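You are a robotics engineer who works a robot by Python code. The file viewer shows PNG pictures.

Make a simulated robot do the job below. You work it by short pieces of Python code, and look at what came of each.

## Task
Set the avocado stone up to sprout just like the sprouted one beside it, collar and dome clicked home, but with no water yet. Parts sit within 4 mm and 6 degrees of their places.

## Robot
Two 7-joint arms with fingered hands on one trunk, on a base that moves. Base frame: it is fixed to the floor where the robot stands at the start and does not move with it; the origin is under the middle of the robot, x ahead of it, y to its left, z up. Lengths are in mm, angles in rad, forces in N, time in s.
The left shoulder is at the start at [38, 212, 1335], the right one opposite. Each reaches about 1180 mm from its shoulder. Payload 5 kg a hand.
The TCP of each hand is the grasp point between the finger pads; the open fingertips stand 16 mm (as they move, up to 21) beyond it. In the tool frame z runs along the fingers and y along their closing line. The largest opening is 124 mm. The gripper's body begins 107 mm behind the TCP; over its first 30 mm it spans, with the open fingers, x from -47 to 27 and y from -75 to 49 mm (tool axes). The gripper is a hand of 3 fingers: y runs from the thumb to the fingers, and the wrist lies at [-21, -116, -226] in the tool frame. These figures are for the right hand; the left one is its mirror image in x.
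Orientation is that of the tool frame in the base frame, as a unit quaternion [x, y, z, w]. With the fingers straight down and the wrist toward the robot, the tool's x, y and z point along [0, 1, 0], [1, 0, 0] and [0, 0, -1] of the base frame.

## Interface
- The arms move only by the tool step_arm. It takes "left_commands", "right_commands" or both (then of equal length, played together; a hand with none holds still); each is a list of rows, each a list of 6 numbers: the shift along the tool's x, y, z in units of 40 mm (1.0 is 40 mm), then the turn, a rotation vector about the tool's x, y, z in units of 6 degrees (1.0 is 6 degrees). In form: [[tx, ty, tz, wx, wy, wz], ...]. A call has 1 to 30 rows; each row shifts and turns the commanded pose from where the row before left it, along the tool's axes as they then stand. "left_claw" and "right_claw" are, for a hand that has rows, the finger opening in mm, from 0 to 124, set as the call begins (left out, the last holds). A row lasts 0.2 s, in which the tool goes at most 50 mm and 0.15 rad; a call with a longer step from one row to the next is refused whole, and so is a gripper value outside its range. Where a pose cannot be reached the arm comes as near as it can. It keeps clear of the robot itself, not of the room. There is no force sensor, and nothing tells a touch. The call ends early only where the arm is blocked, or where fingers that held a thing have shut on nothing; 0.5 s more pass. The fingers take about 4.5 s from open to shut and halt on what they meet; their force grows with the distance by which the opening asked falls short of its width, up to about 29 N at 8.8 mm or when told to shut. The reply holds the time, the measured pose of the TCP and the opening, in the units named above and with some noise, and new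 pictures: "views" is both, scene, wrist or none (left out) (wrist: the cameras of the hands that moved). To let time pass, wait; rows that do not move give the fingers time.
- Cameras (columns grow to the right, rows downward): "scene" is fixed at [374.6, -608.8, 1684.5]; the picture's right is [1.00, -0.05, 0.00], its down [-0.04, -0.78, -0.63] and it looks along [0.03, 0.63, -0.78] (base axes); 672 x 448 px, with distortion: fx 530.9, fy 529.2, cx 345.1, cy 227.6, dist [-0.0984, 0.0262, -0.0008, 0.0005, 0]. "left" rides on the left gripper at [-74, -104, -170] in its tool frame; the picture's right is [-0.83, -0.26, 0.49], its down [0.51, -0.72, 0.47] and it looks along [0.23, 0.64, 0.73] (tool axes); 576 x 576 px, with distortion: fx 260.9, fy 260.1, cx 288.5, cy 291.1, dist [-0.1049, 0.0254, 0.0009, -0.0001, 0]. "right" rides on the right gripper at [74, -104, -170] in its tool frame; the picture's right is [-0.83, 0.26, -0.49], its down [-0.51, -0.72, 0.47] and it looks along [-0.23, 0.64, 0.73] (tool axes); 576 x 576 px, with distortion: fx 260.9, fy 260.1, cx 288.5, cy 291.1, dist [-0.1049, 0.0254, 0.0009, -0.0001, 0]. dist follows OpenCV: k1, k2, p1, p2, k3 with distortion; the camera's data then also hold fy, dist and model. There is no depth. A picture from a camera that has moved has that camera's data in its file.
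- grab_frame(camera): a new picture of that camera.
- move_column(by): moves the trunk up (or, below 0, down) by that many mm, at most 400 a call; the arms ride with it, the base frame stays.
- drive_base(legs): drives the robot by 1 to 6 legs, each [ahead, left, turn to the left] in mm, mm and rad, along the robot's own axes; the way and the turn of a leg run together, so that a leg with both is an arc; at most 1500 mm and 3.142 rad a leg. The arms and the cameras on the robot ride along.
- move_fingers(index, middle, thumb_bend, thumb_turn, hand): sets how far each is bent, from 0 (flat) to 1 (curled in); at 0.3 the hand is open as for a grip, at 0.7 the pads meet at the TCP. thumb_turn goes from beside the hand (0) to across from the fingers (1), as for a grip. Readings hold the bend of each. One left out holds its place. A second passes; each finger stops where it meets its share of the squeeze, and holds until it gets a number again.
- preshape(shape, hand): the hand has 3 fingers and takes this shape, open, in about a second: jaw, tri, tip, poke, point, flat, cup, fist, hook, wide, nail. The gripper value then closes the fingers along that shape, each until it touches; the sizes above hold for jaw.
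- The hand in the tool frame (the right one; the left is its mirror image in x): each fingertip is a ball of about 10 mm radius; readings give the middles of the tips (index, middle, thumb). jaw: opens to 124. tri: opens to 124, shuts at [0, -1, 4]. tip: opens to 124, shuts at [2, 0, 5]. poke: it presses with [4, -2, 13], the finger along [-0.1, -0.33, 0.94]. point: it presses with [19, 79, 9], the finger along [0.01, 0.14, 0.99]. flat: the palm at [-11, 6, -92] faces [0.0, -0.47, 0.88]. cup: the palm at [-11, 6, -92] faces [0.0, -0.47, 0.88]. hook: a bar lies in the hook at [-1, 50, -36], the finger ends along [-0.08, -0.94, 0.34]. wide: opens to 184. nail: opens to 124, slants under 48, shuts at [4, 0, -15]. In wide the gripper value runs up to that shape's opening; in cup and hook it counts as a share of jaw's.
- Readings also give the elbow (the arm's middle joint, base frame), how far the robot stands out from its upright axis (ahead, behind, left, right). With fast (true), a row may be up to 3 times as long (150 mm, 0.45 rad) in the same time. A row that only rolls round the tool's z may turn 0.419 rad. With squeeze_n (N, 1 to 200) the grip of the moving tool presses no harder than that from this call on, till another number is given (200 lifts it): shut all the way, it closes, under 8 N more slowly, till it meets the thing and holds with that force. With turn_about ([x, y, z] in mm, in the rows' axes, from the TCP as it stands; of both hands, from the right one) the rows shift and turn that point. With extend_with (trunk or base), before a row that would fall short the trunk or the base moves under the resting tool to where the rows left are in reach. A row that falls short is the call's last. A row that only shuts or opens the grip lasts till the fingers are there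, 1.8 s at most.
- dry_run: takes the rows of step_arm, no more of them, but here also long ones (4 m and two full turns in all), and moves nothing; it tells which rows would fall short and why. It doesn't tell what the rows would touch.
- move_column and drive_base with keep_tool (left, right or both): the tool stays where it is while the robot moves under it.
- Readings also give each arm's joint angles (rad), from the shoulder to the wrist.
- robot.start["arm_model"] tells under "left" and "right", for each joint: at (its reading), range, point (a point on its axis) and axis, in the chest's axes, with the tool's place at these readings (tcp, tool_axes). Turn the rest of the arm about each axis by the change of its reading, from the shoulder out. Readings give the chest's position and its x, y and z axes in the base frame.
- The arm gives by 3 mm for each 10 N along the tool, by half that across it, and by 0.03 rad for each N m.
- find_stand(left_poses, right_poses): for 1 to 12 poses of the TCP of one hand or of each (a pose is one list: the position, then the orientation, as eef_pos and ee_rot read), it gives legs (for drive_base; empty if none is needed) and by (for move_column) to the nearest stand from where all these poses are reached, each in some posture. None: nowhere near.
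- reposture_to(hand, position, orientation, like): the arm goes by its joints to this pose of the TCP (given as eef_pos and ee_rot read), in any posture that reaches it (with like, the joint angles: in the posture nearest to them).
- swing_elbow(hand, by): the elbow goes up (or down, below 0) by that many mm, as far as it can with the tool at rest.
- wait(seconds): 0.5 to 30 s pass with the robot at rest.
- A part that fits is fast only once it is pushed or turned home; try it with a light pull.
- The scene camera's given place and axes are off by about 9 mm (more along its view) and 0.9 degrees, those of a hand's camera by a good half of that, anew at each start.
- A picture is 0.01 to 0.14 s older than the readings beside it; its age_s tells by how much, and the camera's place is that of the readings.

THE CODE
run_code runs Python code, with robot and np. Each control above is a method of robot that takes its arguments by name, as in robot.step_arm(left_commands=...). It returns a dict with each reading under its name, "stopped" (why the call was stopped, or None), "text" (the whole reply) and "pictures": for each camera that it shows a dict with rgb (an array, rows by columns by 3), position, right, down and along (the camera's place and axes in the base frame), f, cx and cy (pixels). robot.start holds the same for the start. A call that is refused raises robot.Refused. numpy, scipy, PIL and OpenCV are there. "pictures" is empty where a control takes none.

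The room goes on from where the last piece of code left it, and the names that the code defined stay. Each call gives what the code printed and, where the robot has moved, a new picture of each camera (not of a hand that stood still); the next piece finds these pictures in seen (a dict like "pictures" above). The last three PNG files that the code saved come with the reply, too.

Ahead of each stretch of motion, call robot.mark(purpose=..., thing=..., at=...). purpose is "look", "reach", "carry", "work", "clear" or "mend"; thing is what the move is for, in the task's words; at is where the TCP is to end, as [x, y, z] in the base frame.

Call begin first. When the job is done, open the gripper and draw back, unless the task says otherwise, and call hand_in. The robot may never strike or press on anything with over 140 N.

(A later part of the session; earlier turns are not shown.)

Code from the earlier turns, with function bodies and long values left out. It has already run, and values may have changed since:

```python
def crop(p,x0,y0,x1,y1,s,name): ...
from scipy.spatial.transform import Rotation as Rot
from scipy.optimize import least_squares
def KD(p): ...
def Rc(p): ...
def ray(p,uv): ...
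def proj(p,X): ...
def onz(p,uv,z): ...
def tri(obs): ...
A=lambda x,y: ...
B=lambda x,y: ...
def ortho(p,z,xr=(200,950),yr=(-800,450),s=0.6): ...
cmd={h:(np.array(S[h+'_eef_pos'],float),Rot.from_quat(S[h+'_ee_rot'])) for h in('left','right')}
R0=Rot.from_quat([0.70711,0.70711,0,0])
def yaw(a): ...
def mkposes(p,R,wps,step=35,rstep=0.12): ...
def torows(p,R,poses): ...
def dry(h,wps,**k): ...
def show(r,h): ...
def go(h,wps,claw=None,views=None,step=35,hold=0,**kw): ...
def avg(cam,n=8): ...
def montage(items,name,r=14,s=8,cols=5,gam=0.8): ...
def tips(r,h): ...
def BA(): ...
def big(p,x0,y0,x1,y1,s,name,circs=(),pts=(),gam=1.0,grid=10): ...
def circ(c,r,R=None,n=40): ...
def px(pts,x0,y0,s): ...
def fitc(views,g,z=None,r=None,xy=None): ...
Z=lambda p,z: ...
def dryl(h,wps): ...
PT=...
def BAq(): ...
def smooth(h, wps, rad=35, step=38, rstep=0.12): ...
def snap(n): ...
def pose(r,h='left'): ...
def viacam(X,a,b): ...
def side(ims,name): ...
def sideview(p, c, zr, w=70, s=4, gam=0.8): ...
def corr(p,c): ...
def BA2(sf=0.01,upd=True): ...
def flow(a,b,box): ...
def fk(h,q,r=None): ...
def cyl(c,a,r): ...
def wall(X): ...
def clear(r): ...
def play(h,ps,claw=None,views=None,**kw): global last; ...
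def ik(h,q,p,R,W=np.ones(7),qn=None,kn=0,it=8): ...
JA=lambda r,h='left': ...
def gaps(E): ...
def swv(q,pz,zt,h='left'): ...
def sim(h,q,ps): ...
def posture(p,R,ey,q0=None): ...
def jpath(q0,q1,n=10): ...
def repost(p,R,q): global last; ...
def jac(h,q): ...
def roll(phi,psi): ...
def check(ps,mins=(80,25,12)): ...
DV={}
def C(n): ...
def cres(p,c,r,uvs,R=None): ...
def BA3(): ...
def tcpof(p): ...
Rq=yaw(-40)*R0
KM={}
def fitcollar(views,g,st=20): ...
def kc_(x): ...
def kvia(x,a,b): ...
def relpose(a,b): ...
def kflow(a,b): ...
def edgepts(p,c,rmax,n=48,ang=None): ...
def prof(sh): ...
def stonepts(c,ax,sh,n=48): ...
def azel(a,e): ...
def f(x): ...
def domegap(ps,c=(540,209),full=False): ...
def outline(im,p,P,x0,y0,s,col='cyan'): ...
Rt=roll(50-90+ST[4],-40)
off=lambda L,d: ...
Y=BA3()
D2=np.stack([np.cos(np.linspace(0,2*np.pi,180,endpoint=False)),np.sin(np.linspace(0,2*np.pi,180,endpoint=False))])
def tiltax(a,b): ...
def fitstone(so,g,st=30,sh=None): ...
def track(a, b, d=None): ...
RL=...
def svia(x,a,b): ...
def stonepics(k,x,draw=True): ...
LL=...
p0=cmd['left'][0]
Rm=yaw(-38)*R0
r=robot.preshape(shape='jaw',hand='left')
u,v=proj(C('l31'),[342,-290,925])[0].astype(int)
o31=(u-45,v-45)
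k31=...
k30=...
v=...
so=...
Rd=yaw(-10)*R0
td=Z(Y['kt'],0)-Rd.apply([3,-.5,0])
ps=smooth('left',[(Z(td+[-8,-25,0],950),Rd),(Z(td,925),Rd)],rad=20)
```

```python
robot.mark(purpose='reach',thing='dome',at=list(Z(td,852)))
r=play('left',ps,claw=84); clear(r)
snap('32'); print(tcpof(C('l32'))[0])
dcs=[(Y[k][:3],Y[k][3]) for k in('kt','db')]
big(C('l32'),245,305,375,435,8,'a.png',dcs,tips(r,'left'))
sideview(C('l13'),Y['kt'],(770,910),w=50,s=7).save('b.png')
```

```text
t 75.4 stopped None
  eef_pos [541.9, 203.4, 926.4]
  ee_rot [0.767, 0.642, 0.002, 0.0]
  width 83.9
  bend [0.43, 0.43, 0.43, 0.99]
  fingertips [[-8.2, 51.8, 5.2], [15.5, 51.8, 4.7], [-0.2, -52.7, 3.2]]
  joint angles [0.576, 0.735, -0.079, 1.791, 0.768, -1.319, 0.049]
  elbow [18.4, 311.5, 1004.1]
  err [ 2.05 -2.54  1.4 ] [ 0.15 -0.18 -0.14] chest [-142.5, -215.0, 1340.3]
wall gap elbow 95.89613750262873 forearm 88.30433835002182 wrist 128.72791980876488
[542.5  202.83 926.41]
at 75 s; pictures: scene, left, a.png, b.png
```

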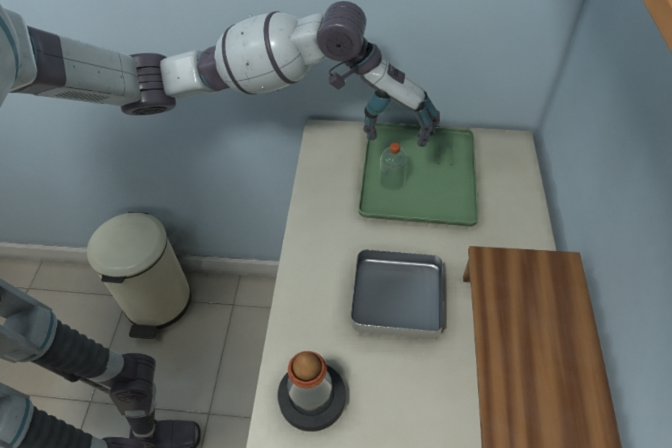

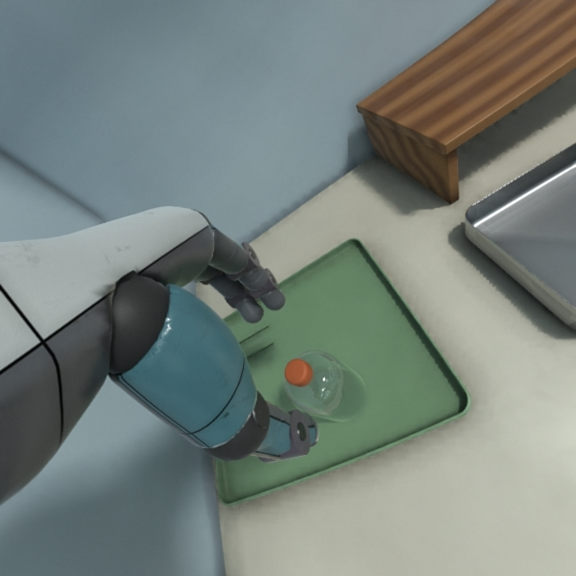

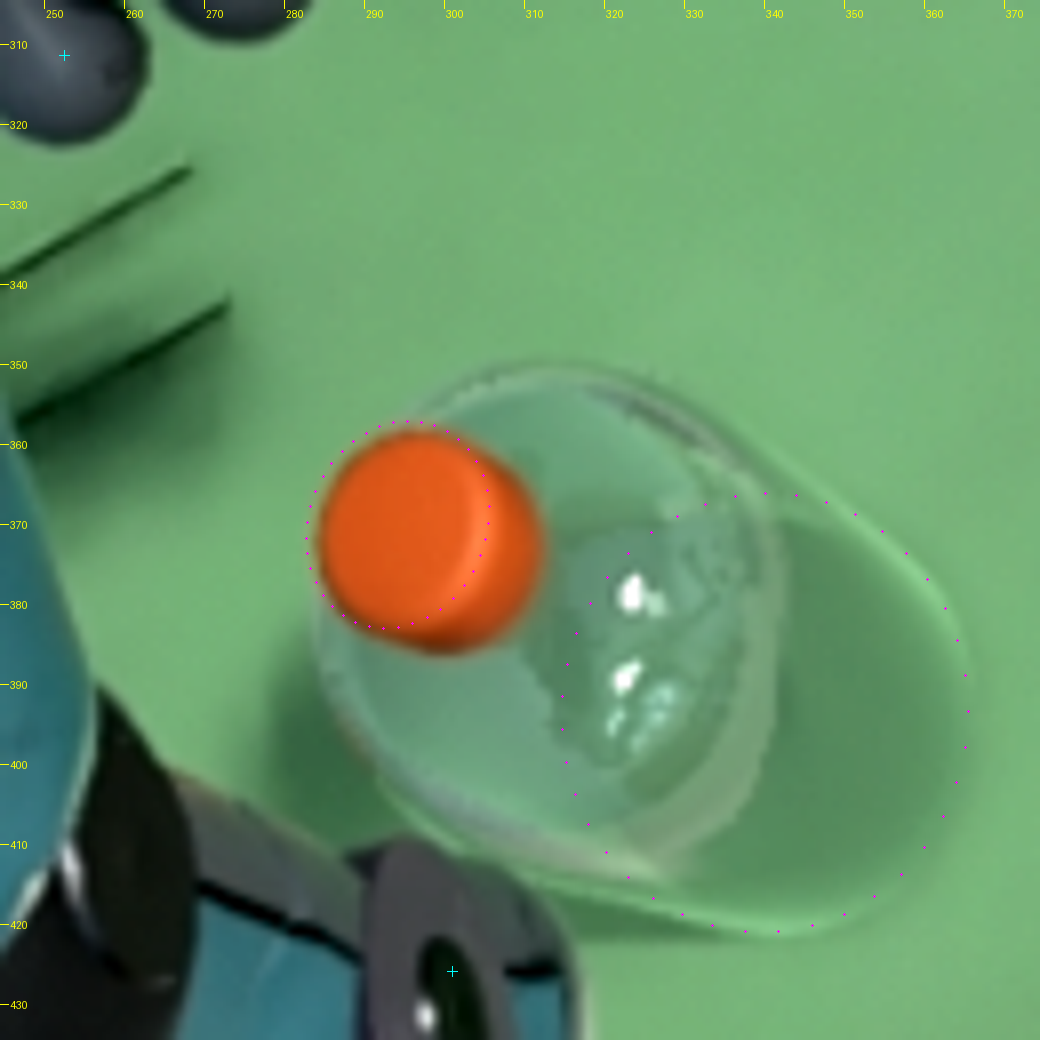

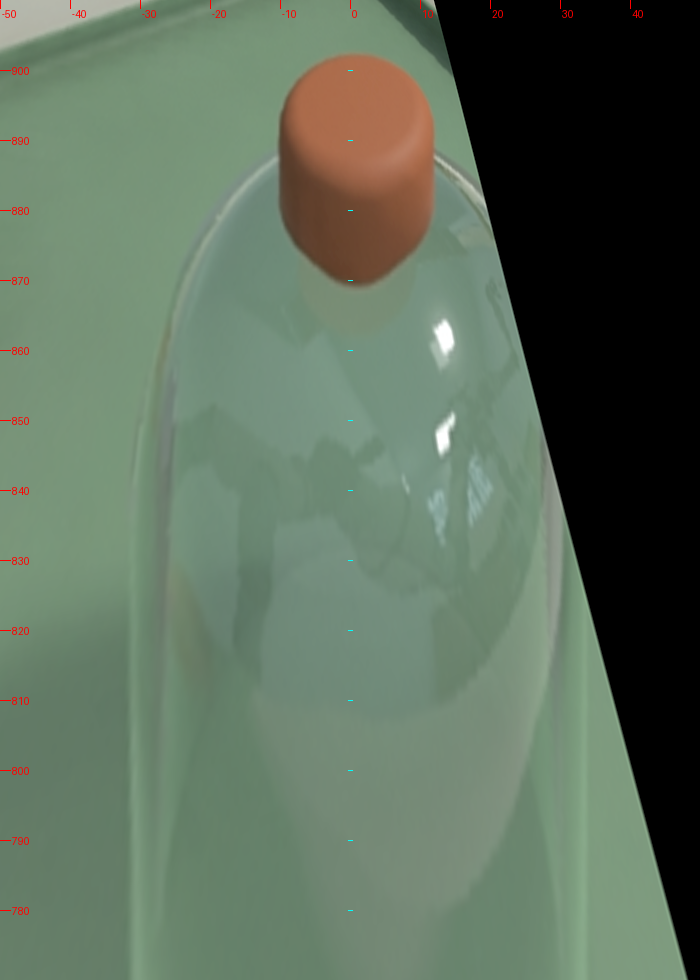

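```python
cmd['left']=(cmd['left'][0]+[2,-2.2,1.2],cmd['left'][1])
td=np.array([539.3,208.6,0])-Rd.apply([2,-1,0])
r=play('left',check(smooth('left',[(Z(td,890),Rd),(Z(td,842),Rd)],step=24,rad=10)),claw=76)
snap('33'); p,R=tcpof(C('l33')); print('dome axis in tool',R.inv().apply([539.3,208.6,838]-p))
big(C('l33'),215,295,355,435,7,'a.png',dcs,tips(r,'left')); big(C('sc33'),355,110,440,200,10,'b.png',dcs,tips(r,'left'))
```

```text
6 rows; gaps [ 94.52  88.76 125.77] q [ 0.51  0.69 -0.1   1.7   0.73 -1.18 -0.  ] q4max 1.78 elbow [ -1.99 297.67 980.92]
t 77.0 stopped None
  eef_pos [537.2, 206.7, 841.6]
  ee_rot [0.766, 0.642, 0.002, 0.0]
  width 75.6
  bend [0.45, 0.45, 0.46, 0.99]
  fingertips [[-8.8, 47.7, 5.8], [15.4, 48.5, 4.6], [-0.3, -47.7, 2.6]]
  joint angles [0.497, 0.689, -0.091, 1.707, 0.724, -1.182, -0.01]
  elbow [-5.3, 294.8, 981.2]
  err [-2.74  0.24 -0.4 ] [ 0.15 -0.18 -0.07] chest [-142.0, -215.1, 1340.0]
dome axis in tool [3.13 1.02 3.09]
at 77 s; pictures: scene, left, a.png, b.png
```

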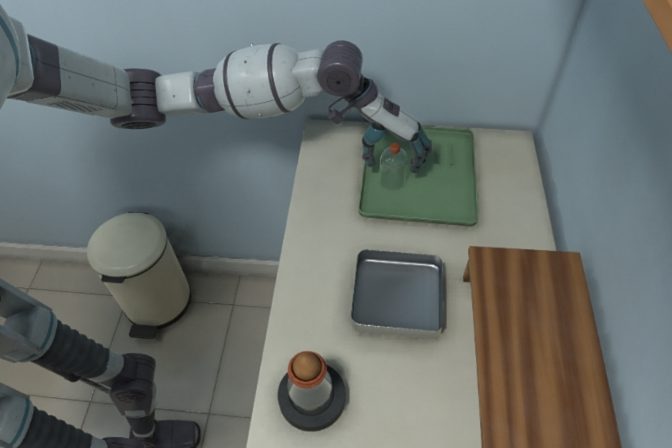

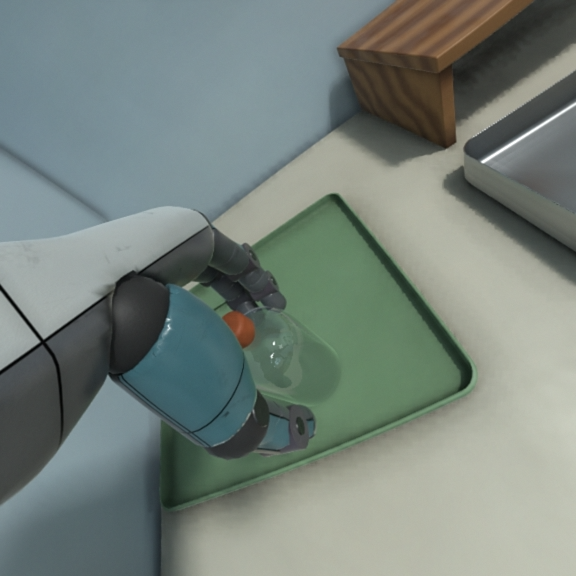

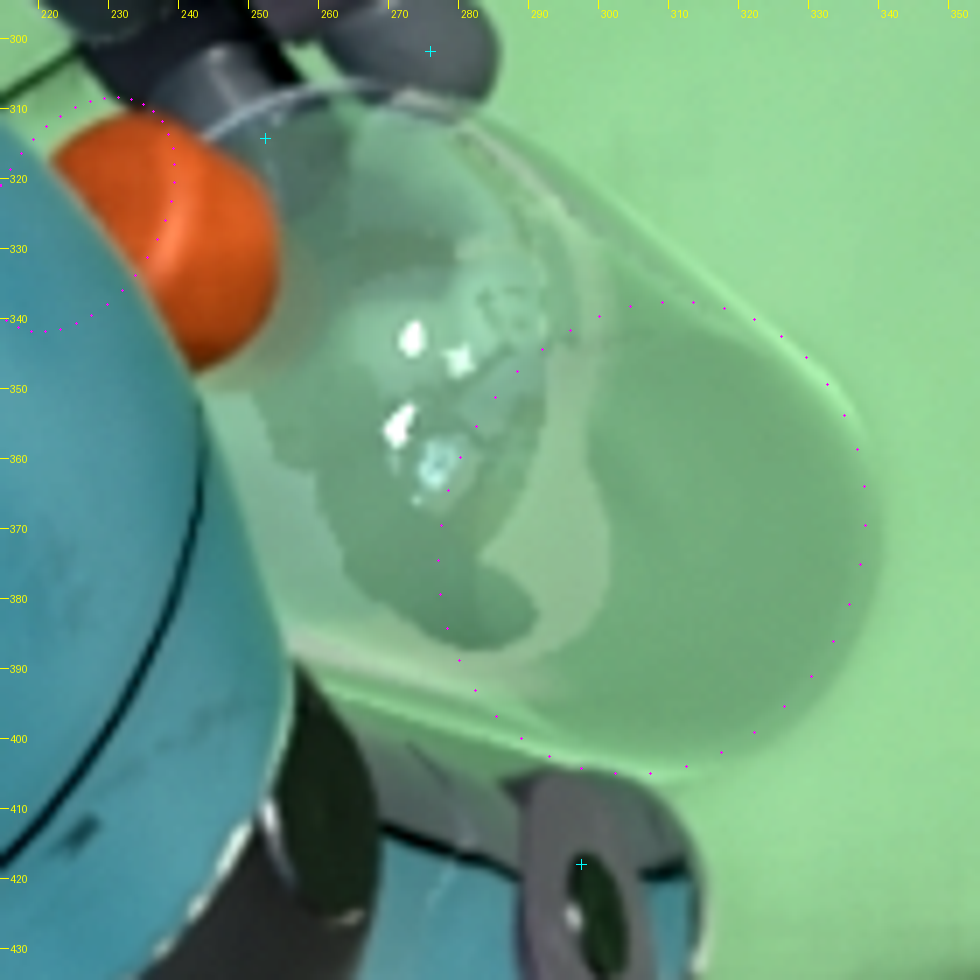

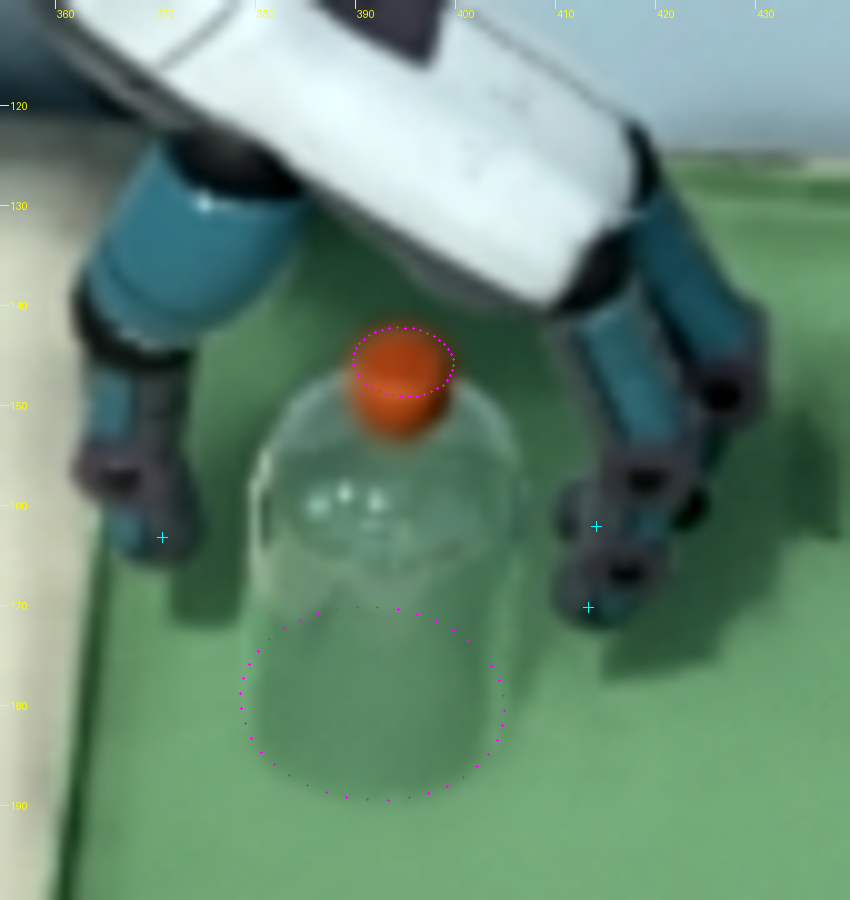

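```python
r=play('left',[cmd['left']],claw=0,squeeze_n=20)
snap('34'); print('knob shift',flow('l33','l34',(228,308,258,340)),'rim',flow('l33','l34',(310,335,345,410)),'background',flow('l33','l34',(315,185,350,215)))
side([big(C(v),215,295,355,435,4.2,None) for v in('l33','l34')],'a.png'); side([big(C(v),360,125,430,200,8,None,dcs) for v in('sc33','sc34')],'b.png')
big(C('l34'),215,295,355,435,7,'c.png')
```

```text
t 78.7 stopped None
  eef_pos [537.3, 206.5, 842.1]
  ee_rot [0.766, 0.642, 0.002, 0.0]
  width 51.3
  bend [0.54, 0.54, 0.53, 1.0]
  fingertips [[-8.7, 35.2, 5.2], [15.5, 35.6, 4.7], [-0.3, -36.4, 2.3]]
  joint angles [0.497, 0.689, -0.091, 1.707, 0.723, -1.182, -0.01]
  elbow [-5.3, 294.8, 981.2]
  err [-2.64  0.04  0.1 ] [ 0.15 -0.18 -0.07] chest [-142.0, -215.1, 1340.0]
knob shift [-1.86  3.97  0.62] rim [0.48 2.71 0.99] background [-0.05  0.34  1.  ]
at 79 s; pictures: scene, left, a.png, b.png, c.png
```

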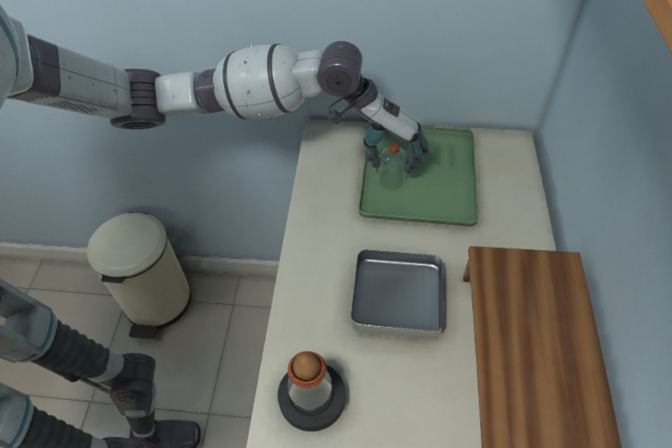

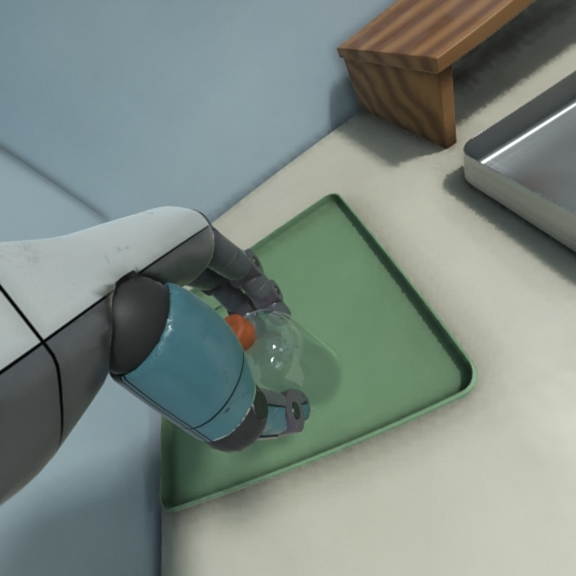

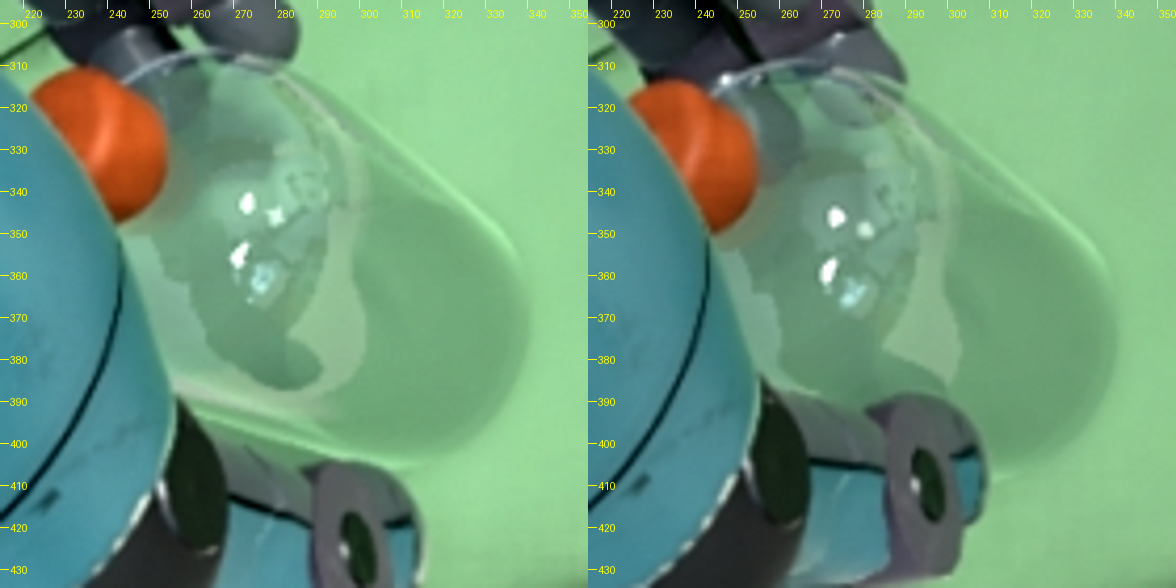

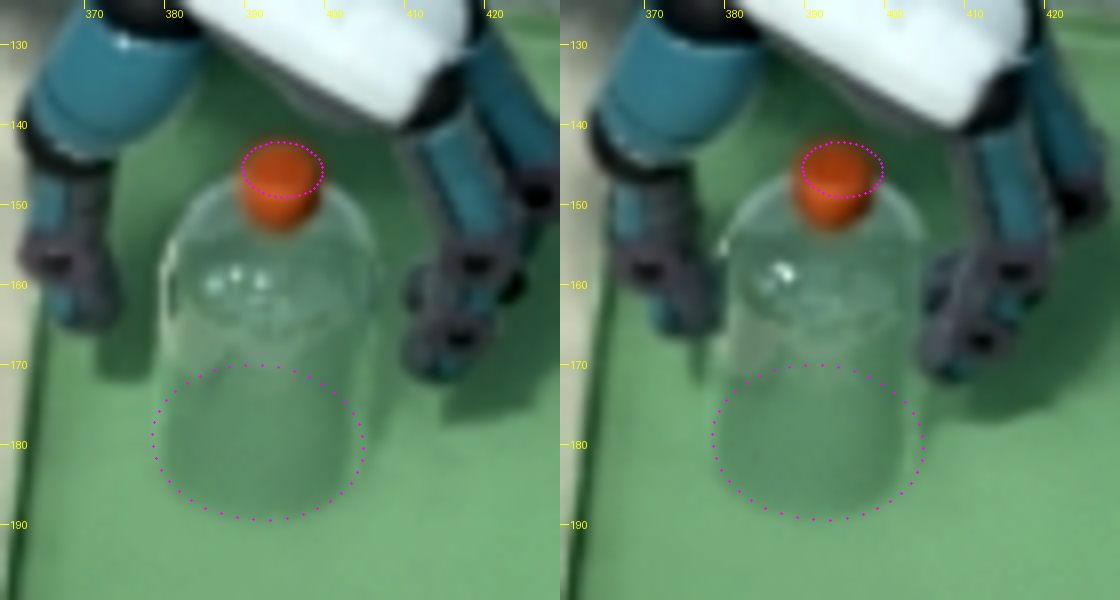

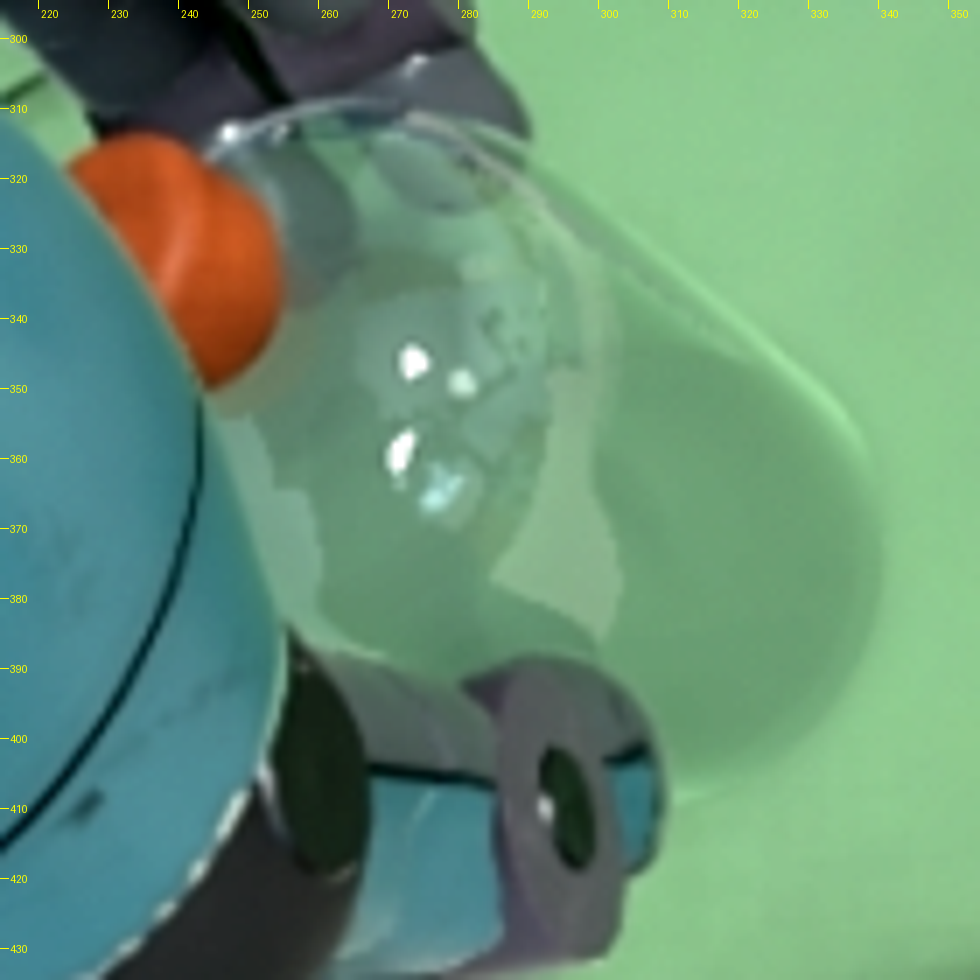

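```python
te=Z(Y['Kt'],0)-Rq.apply([1.5,-1.5,0])+[2,0,0]
robot.mark(purpose='carry',thing='dome',at=list(Z(te,968)))
ps=check(smooth('left',[(Z(td+[0,-10,0],915),Rd),(Z(te+[45,110,0],1045),yaw(-35)*R0),(Z(te+[3,8,0],1045),Rq),(Z(te,1026),Rq)],rad=28),mins=(70,25,12))
r=play('left',ps); clear(r)
snap('35'); track('r31','r35',RL); print(tcpof(C('l35'))[0])
print('knob shift',flow('l34','l35',(232,316,256,345)))
big(C('l35'),215,295,385,455,6.5,'a.png',[(Y['Kt'][:3],Y['Kt'][3]),(Y['Kf'][:3],Y['Kf'][3])])
side([big(C('sc35'),265,305,345,405,7,None,[],gam=.9),big(C('r35'),160,95,240,195,7,None,[],gam=1.2)],'b.png')
```

```text
19 rows; gaps [101.48  96.66 127.73] q [ 0.98  0.4  -0.88  2.29  0.61 -1.69  0.56] q4max 2.31 elbow [ 185.82  154.33 1001.35]
t 83.0 stopped None
  eef_pos [339.2, -291.1, 1022.2]
  ee_rot [0.907, 0.422, 0.002, -0.001]
  width 50.7
  bend [0.54, 0.54, 0.55, 1.0]
  fingertips [[-8.1, 34.4, 4.7], [15.1, 34.1, 5.1], [-0.6, -37.0, 3.3]]
  joint angles [0.815, 0.274, -0.733, 2.306, 0.49, -1.792, 0.384]
  elbow [137.1, 98.4, 949.1]
  err [-5.17  1.3  -3.8 ] [ 0.2  -0.16 -0.1 ] chest [-141.9, -215.0, 1339.9]
wall gap elbow 290.59782903278585 forearm 420.9744747671584 wrist 591.0819481356709
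r35 n 10 [ 0.6  -0.71 -0.15 -0.05 -0.11 -0.1 ] rms 0.28
[ 340.23 -291.2  1020.7 ]
knob shift [ 0.15 -0.08  0.81]
at 83 s; pictures: scene, left, a.png, b.png
```

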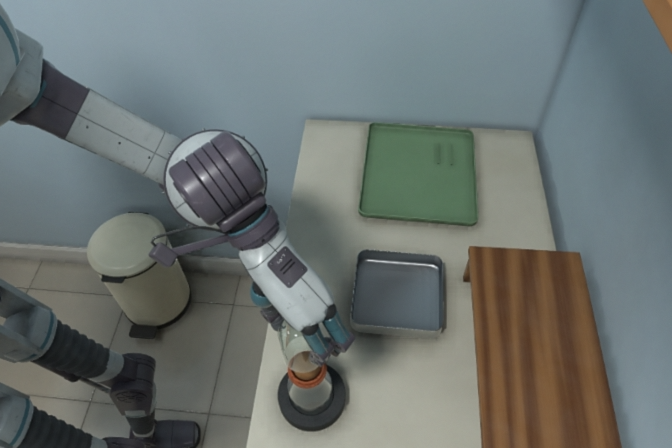

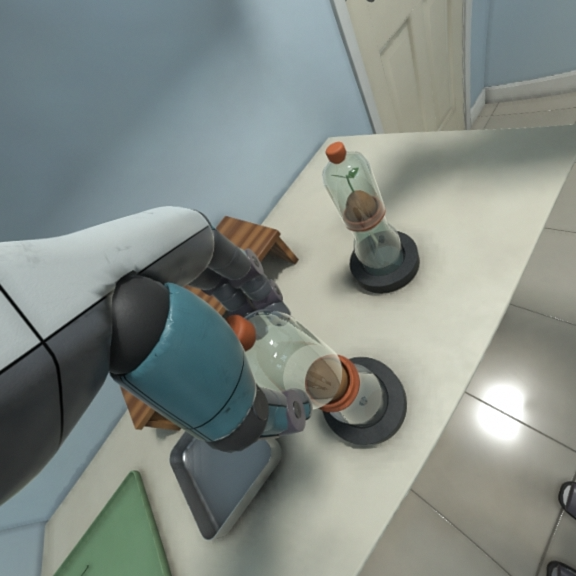

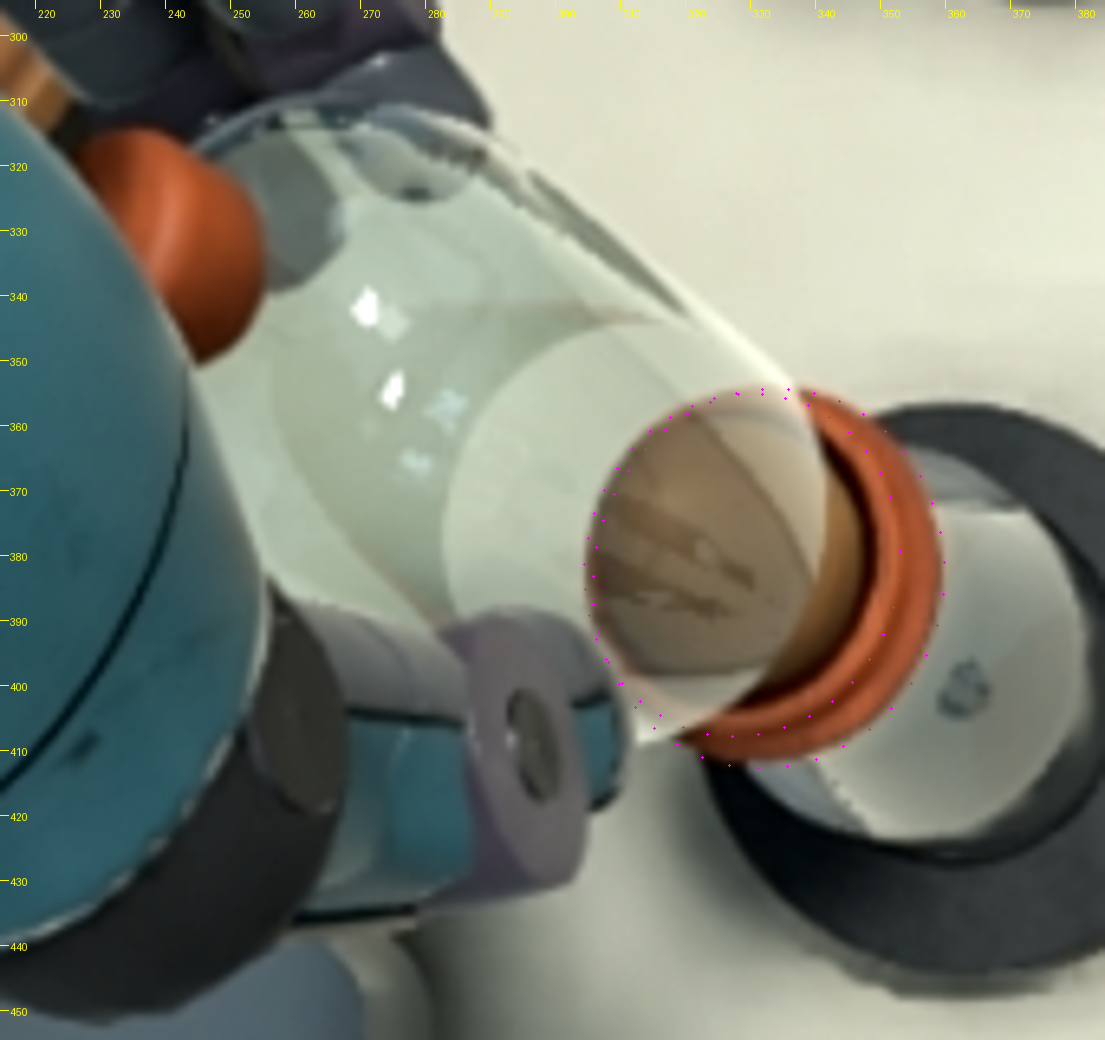

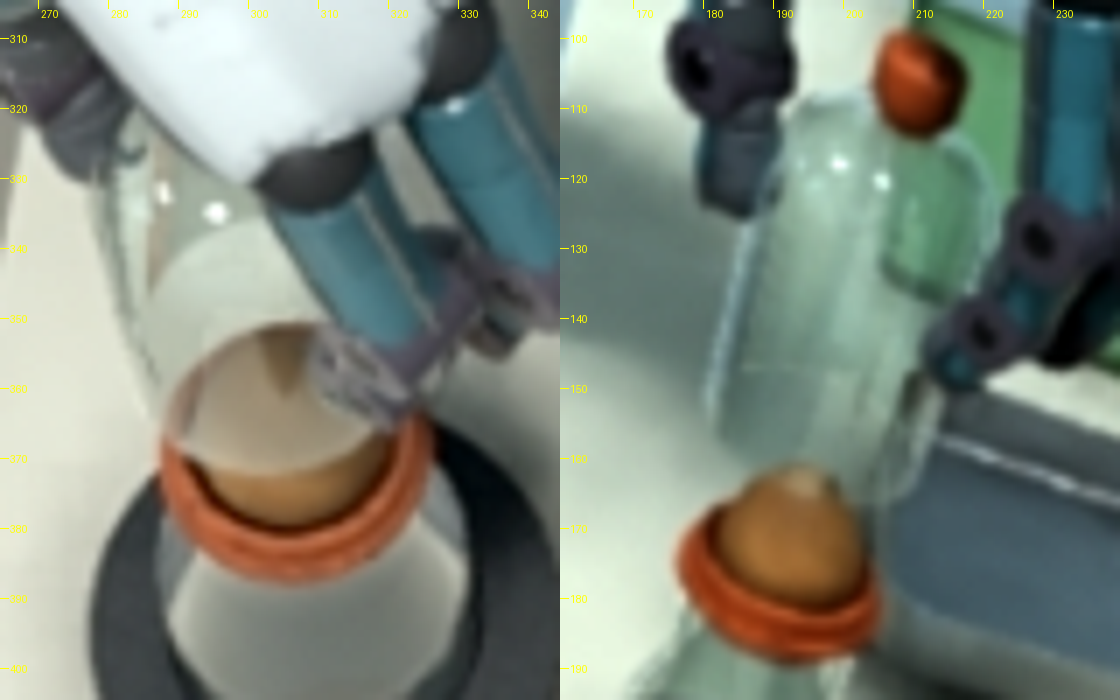

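```python
def fixview(v,d):
    DV.pop(v,None); B_=C(v); cm={'fl':(Y['Kf'][:3],Y['Kf'][3]),'ti':(Y['Kt'][:3]+[0,0,.5],23.3),'co':(Y['co'][:3],Y['co'][3])}
    s=least_squares(lambda x:np.concatenate([cres(corr(B_,x),*cm[k],uv)/.4 for k,uv in d.items()]+[x/[1.2,1.2,1.2,.2,.2,.2]]),np.zeros(6)); DV[v]=s.x; print(v,s.x,'%.2f'%np.sqrt(np.mean(s.fun**2)))
KR=[(108,9.3),(106.3,10.8),(96.5,10.8),(90,7)]
def dcirc(x):
    R=Rot.from_rotvec(np.radians([x[3],x[4],0])); return [(x[:3]+R.apply([0,0,h]),r,R) for h,r in [(0,30.4)]+KR]
def fitdome(rims,knobs,g,inner={}):
    cv={v:C(v) for v in set(rims)|set(knobs)}
    def f(x):
        c=dcirc(x); res=[x[3:5]/10,[(x[5]-28)/1]]; P=np.vstack([circ(*k) for k in c[1:]])
        for v in rims: res.append(cres(cv[v],c[0][0],30.4,rims[v],c[0][2]))
        for v in inner: res.append(cres(cv[v],c[0][0],x[5],inner[v],c[0][2]))
        for v in knobs: res.append((np.array(knobs[v])@D2-(proj(cv[v],P)@D2).max(0)).max(1))
        return np.concatenate(res)
    s=least_squares(f,[*g,0,0,28],loss='soft_l1',f_scale=.5); print('dome',s.x,'rms %.2f'%np.sqrt(np.mean(s.fun**2)),'sd',np.sqrt(np.diag(np.linalg.inv(s.jac.T@s.jac)))*.35); return s.x
fixview('l35',{'fl':px([(800,387),(870,413),(920,480),(943,565),(930,650),(885,718),(820,756),(740,762)],215,295,6.5),'ti':px([(835,440),(868,500),(876,570),(855,640),(805,695)],215,295,6.5),'co':px([(880,413),(960,402),(1040,418),(1100,452),(705,790),(750,880),(840,948),(950,973)],215,295,6.5)})
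rl=px([(790,380),(818,430),(827,490),(820,560),(798,625),(765,675),(720,715),(680,737),(640,745)],215,295,6.5)
kl=px([(78,165),(110,135),(150,128),(185,145),(225,175),(255,215),(266,260),(250,320),(200,365)],215,295,6.5)
il=px([(442,540),(455,460),(500,385),(570,335),(640,320)],215,295,6.5)
dx=fitdome({'l35':rl,'sc35':px([(150,415),(185,450),(230,470),(280,475),(330,463),(380,432)],265,305,7),'r35':px(off([(815,497),(703,415)],560),160,95,7)},
 {'l35':kl,'r35':px(off([(875,70),(885,38),(915,28),(950,45),(967,80),(955,120),(915,139),(882,115)],560),160,95,7)},[340,-290,965],{'l35':il,'sc35':px([(150,310),(185,255),(250,224)],265,305,7)})
print('tcp',tcpof(C('l35'))[0],'collar',Y['Kt'])
def domepics(k,x):
    c=dcirc(x); c=[c[0],c[2]]
    big(C('l'+k),215,295,385,455,6.5,'a.png',c)
    side([big(C('sc'+k),265,305,345,405,7,None,c[:1],gam=.9),big(C('r'+k),160,95,240,195,7,None,c,gam=1.2)],'b.png')
domepics('35',dx)
```

```text
l35 [-0.59  0.7   1.51  0.04 -0.14  0.11] 1.02
dome [ 340.17 -287.47  965.6    -0.31   -0.35   27.23] rms 0.62 sd [0.18 0.15 0.29 0.11 0.16 0.23]
tcp [ 341.02 -290.8  1019.22] collar [ 342.19 -290.29  920.69   26.82]
at 83 s; pictures: a.png, b.png
```

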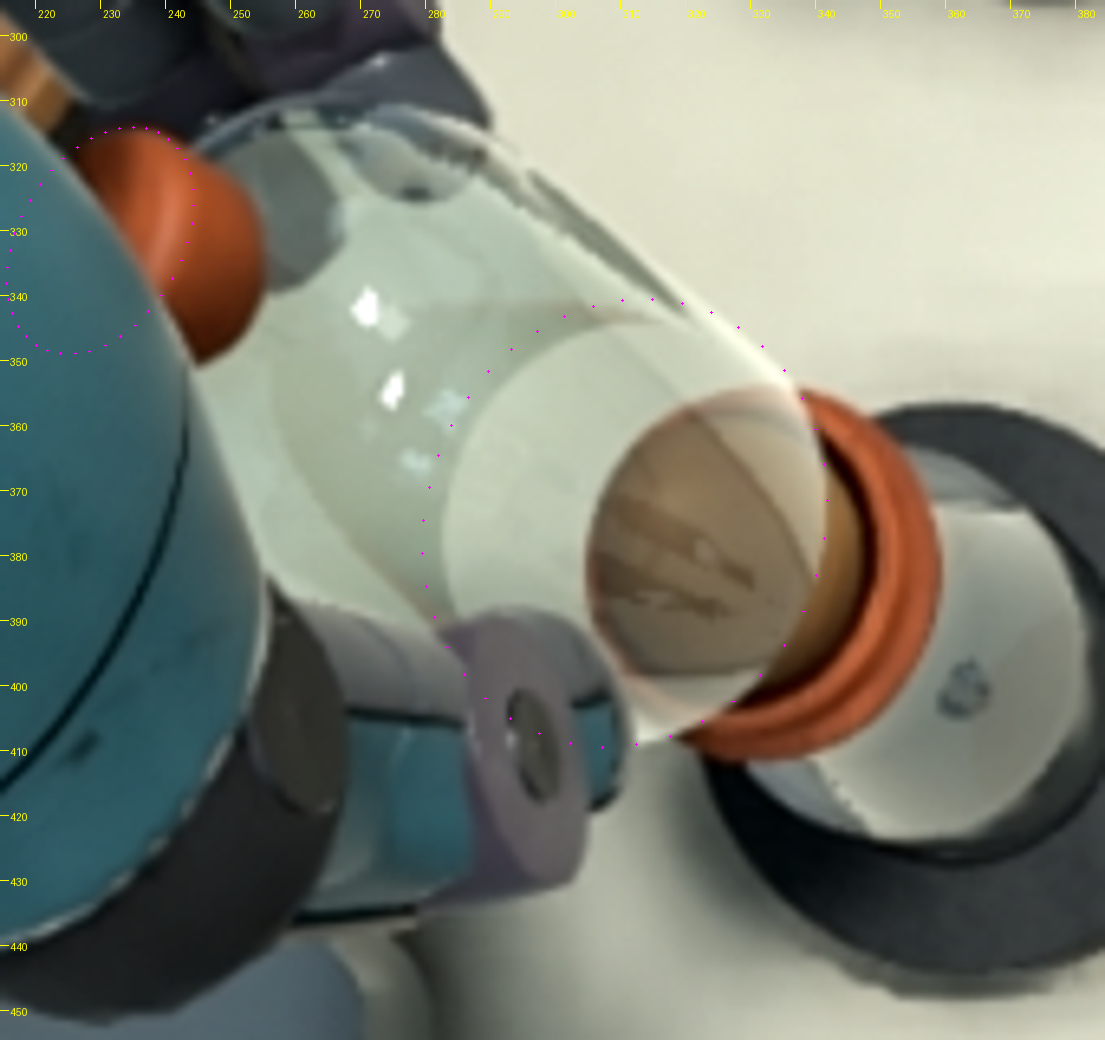

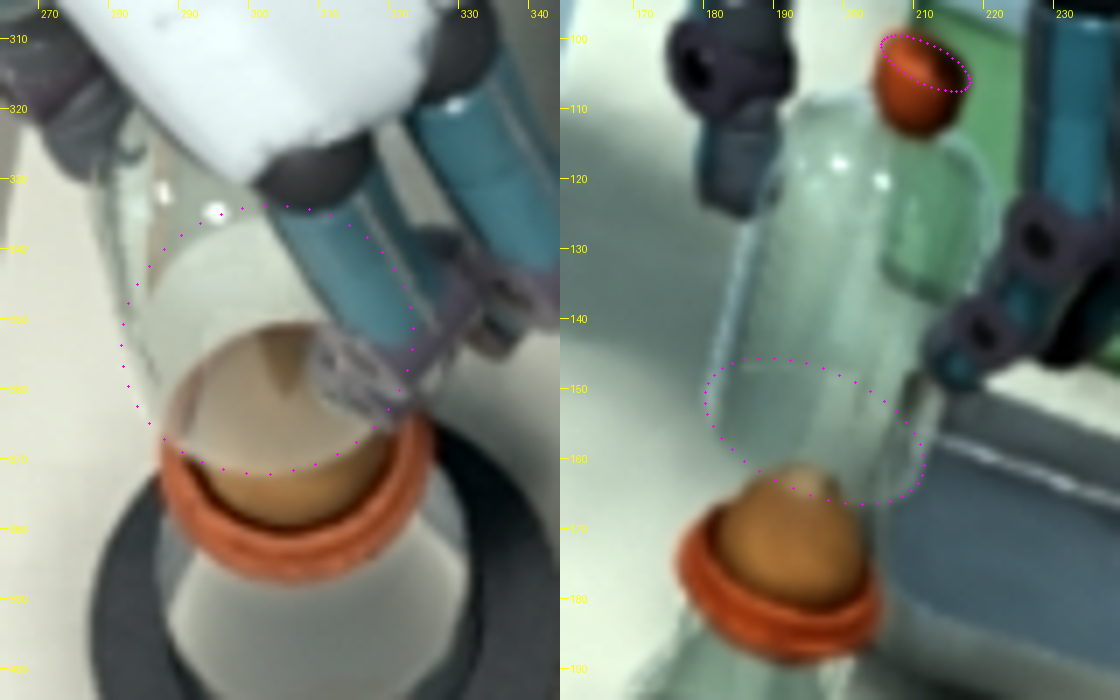

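```python
p0=cmd['left'][0]+[2.2,-2.9,0]
r=go('left',[(p0+[0,0,-8],Rq,9),(p0+[0,0,-34],Rq,9),(p0+[0,0,-39.5],Rq,6)])
snap('36'); track('r35','r36',RL); print(tcpof(C('l36'))[0])
d36=kvia(dx,'l35','l36'); print(d36)
big(C('l36'),265,325,365,425,11,'a.png',[],gam=1)
side([big(C('sc36'),278,335,338,400,10,None,[],gam=.9),big(C('r36'),165,140,220,200,10,None,[],gam=1.2)],'b.png')
big(C('l36'),300,335,420,460,8,'c.png',[],gam=.7)
```

```text
t 84.5 stopped None
  eef_pos [340.6, -294.4, 982.6]
  ee_rot [0.907, 0.422, 0.003, 0.0]
  width 50.7
  bend [0.54, 0.54, 0.55, 1.0]
  fingertips [[-8.1, 34.4, 4.7], [15.1, 34.1, 5.1], [-0.6, -37.0, 3.3]]
  joint angles [0.761, 0.298, -0.763, 2.274, 0.443, -1.705, 0.365]
  elbow [118.0, 108.7, 933.4]
  err [-5.97  0.9  -3.9 ] [ 0.15 -0.31 -0.1 ] chest [-142.0, -215.1, 1339.9]
r36 n 10 [ 0.45 -0.57 -0.01 -0.06 -0.13 -0.09] rms 0.24
[ 341.3  -294.77  982.47]
[ 340.51 -291.41  928.85   -0.27   -0.4 ]
at 85 s; pictures: scene, left, a.png, b.png, c.png
```

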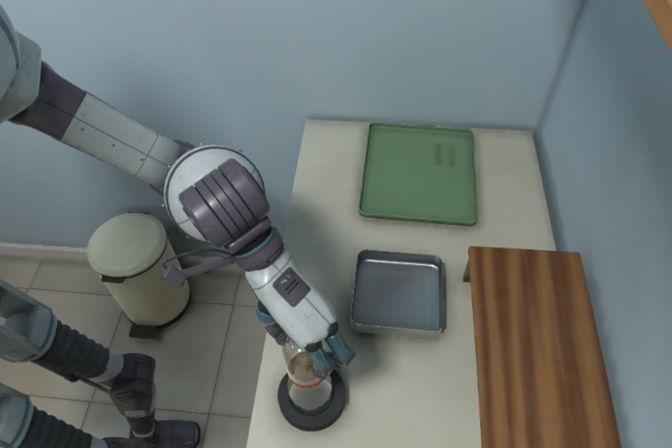

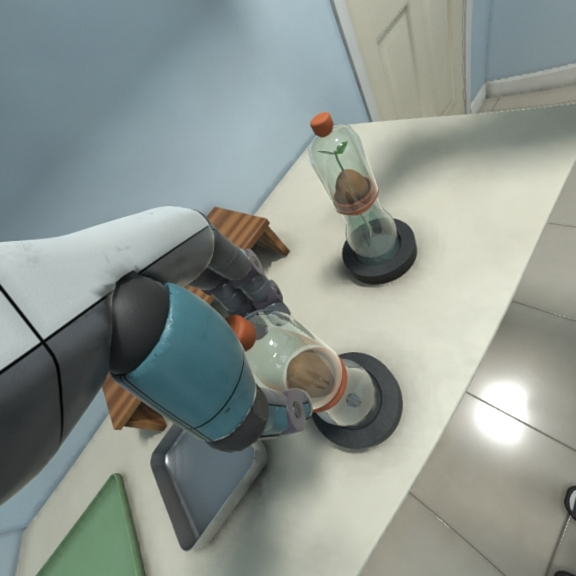

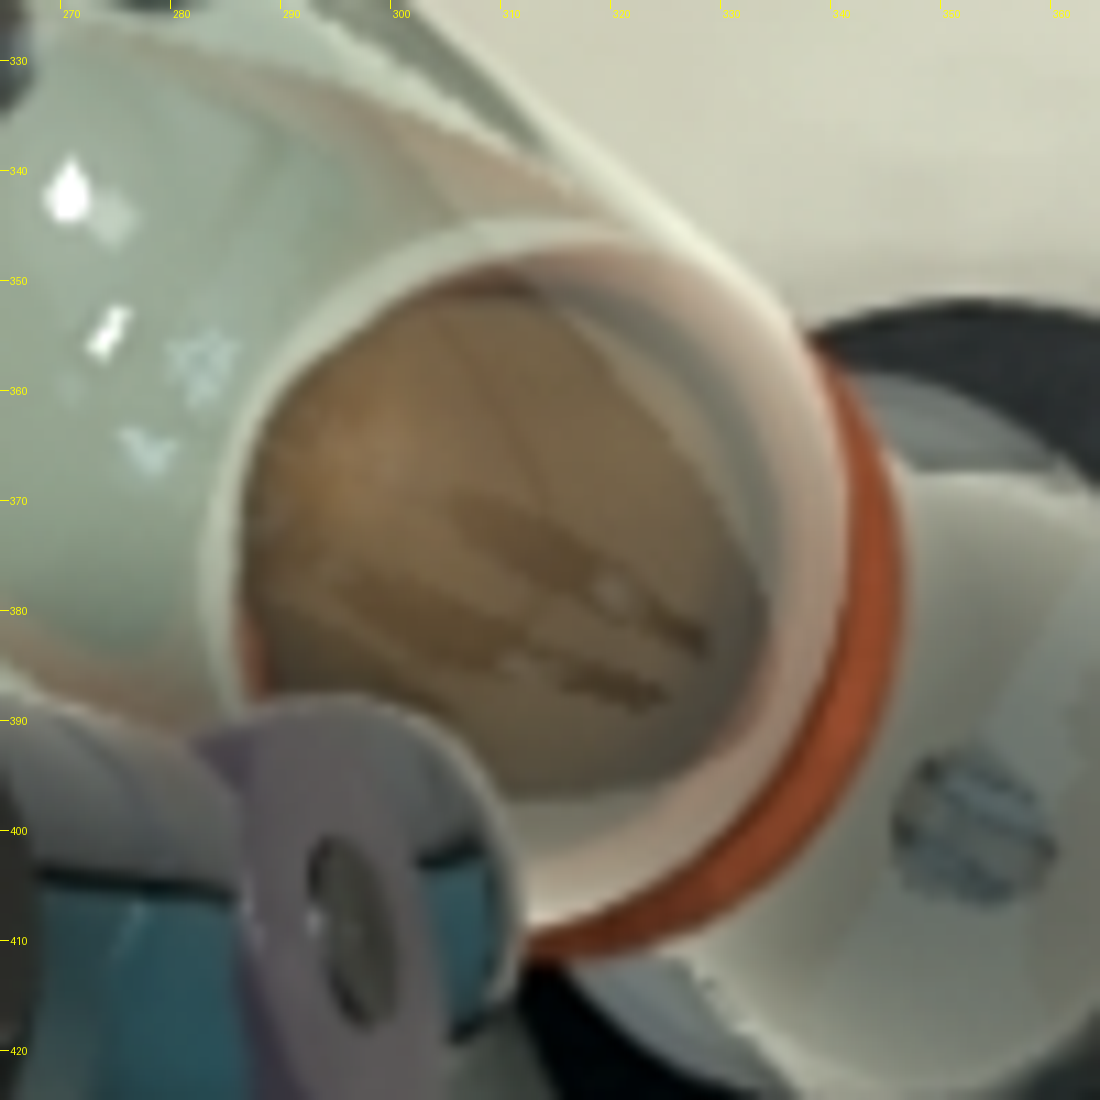

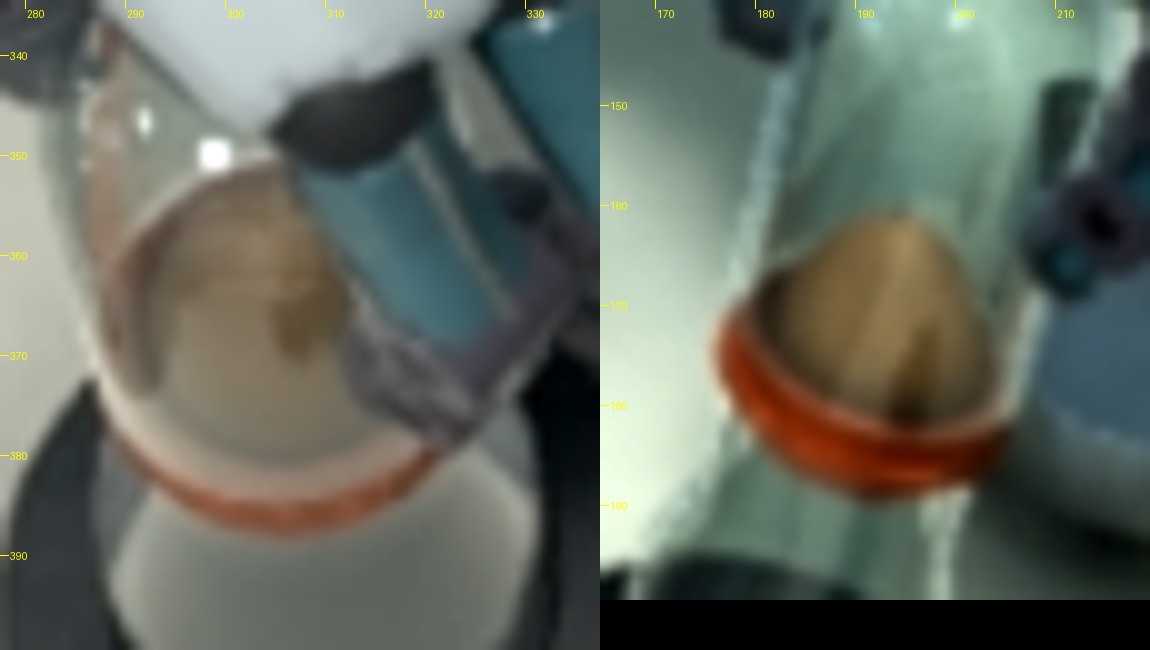

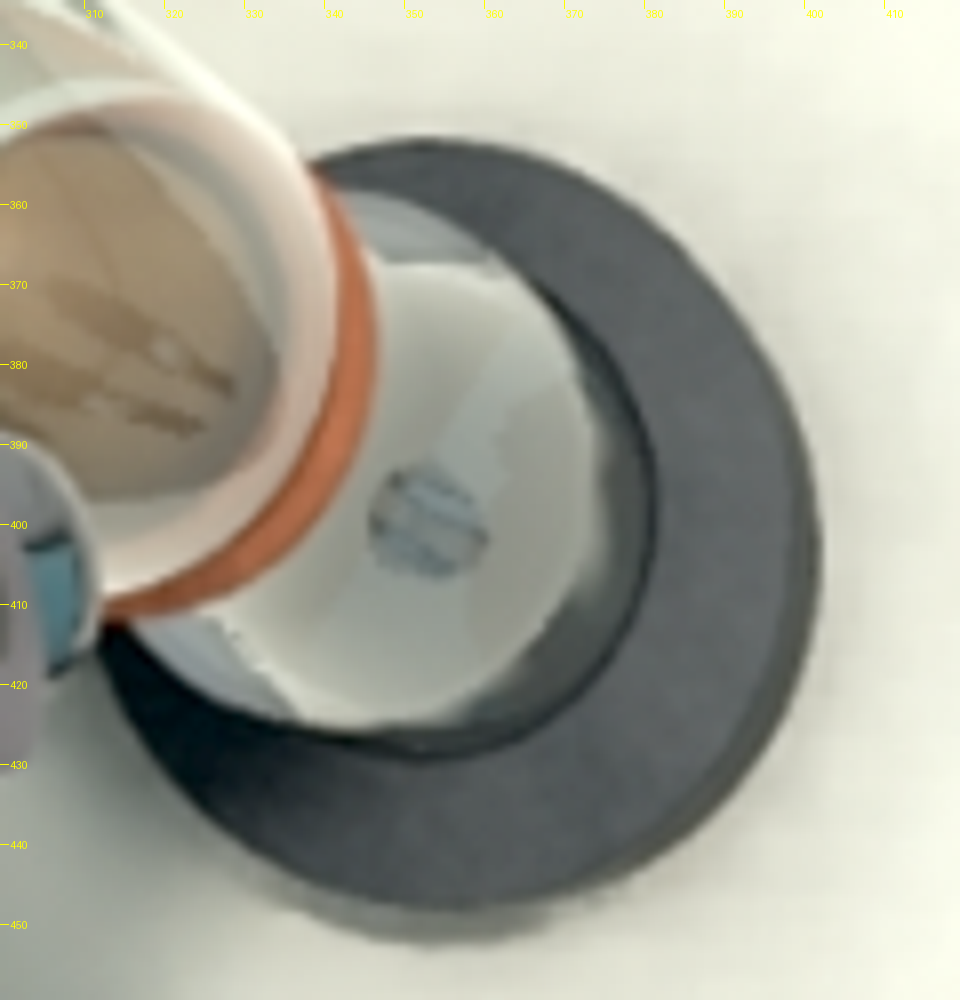

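```python
fixview('l36',{'fl':px([(820,342),(870,410),(900,490),(910,570),(895,690),(850,795),(780,875),(680,940),(570,966)],265,325,11),'co':px([(340,156),(430,136),(540,156),(650,220),(740,330),(795,480),(790,620),(735,755),(620,865),(470,908),(340,892),(220,828),(130,720)],300,335,8)})
rl36=px([(803,335),(835,410),(850,510),(838,620),(800,725),(740,820),(650,890),(540,928)],265,325,11)
rs36=px([(105,412),(150,462),(210,493),(280,503),(350,490),(410,455)],278,335,10)
fs36=px([(115,450),(160,498),(220,531),(285,540),(350,527),(410,493)],278,335,10)
print('flange in scene',fitc([(C('sc36'),fs36)],Y['Kf'],z=Y['Kf'][2],r=Y['Kf'][3]))
print(kvia(dx,'l35','l36'),tcpof(C('l36'))[0])
dx36=fitdome({'l36':rl36,'sc36':rs36},{'l36':kl},[341,-290,927],{'l36':px([(198,590),(220,450),(290,335),(400,250),(520,217)],265,325,11)})
for z in(924,926,928): print(z,fitc([(C('l36'),rl36)],Y['Kf'],z=z,r=30.4),fitc([(C('sc36'),rs36)],Y['Kf'],z=z,r=30.4))
domepics('36',dx36)
```

```text
l36 [ 1.75  0.93  0.64 -0.21  0.46 -0.18] 1.02
flange in scene (array([ 341.63, -290.59,  910.53,   30.48]), 0.08)
[ 341.37 -291.36  928.17   -0.2    -0.94] [ 341.67 -294.78  981.79]
dome [ 341.93 -291.06  925.99    0.12    0.03   28.08] rms 0.46 sd [0.23 0.17 0.52 0.12 0.23 0.26]
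924 (array([ 342.71, -291.23,  924.  ,   30.4 ]), 0.18) (array([ 341.62, -290.26,  924.  ,   30.4 ]), 0.04)
926 (array([ 341.91, -291.22,  926.  ,   30.4 ]), 0.16) (array([ 341.75, -291.03,  926.  ,   30.4 ]), 0.03)
928 (array([ 341.11, -291.2 ,  928.  ,   30.4 ]), 0.17) (array([ 341.89, -291.8 ,  928.  ,   30.4 ]), 0.03)
at 85 s; pictures: a.png, b.png
```

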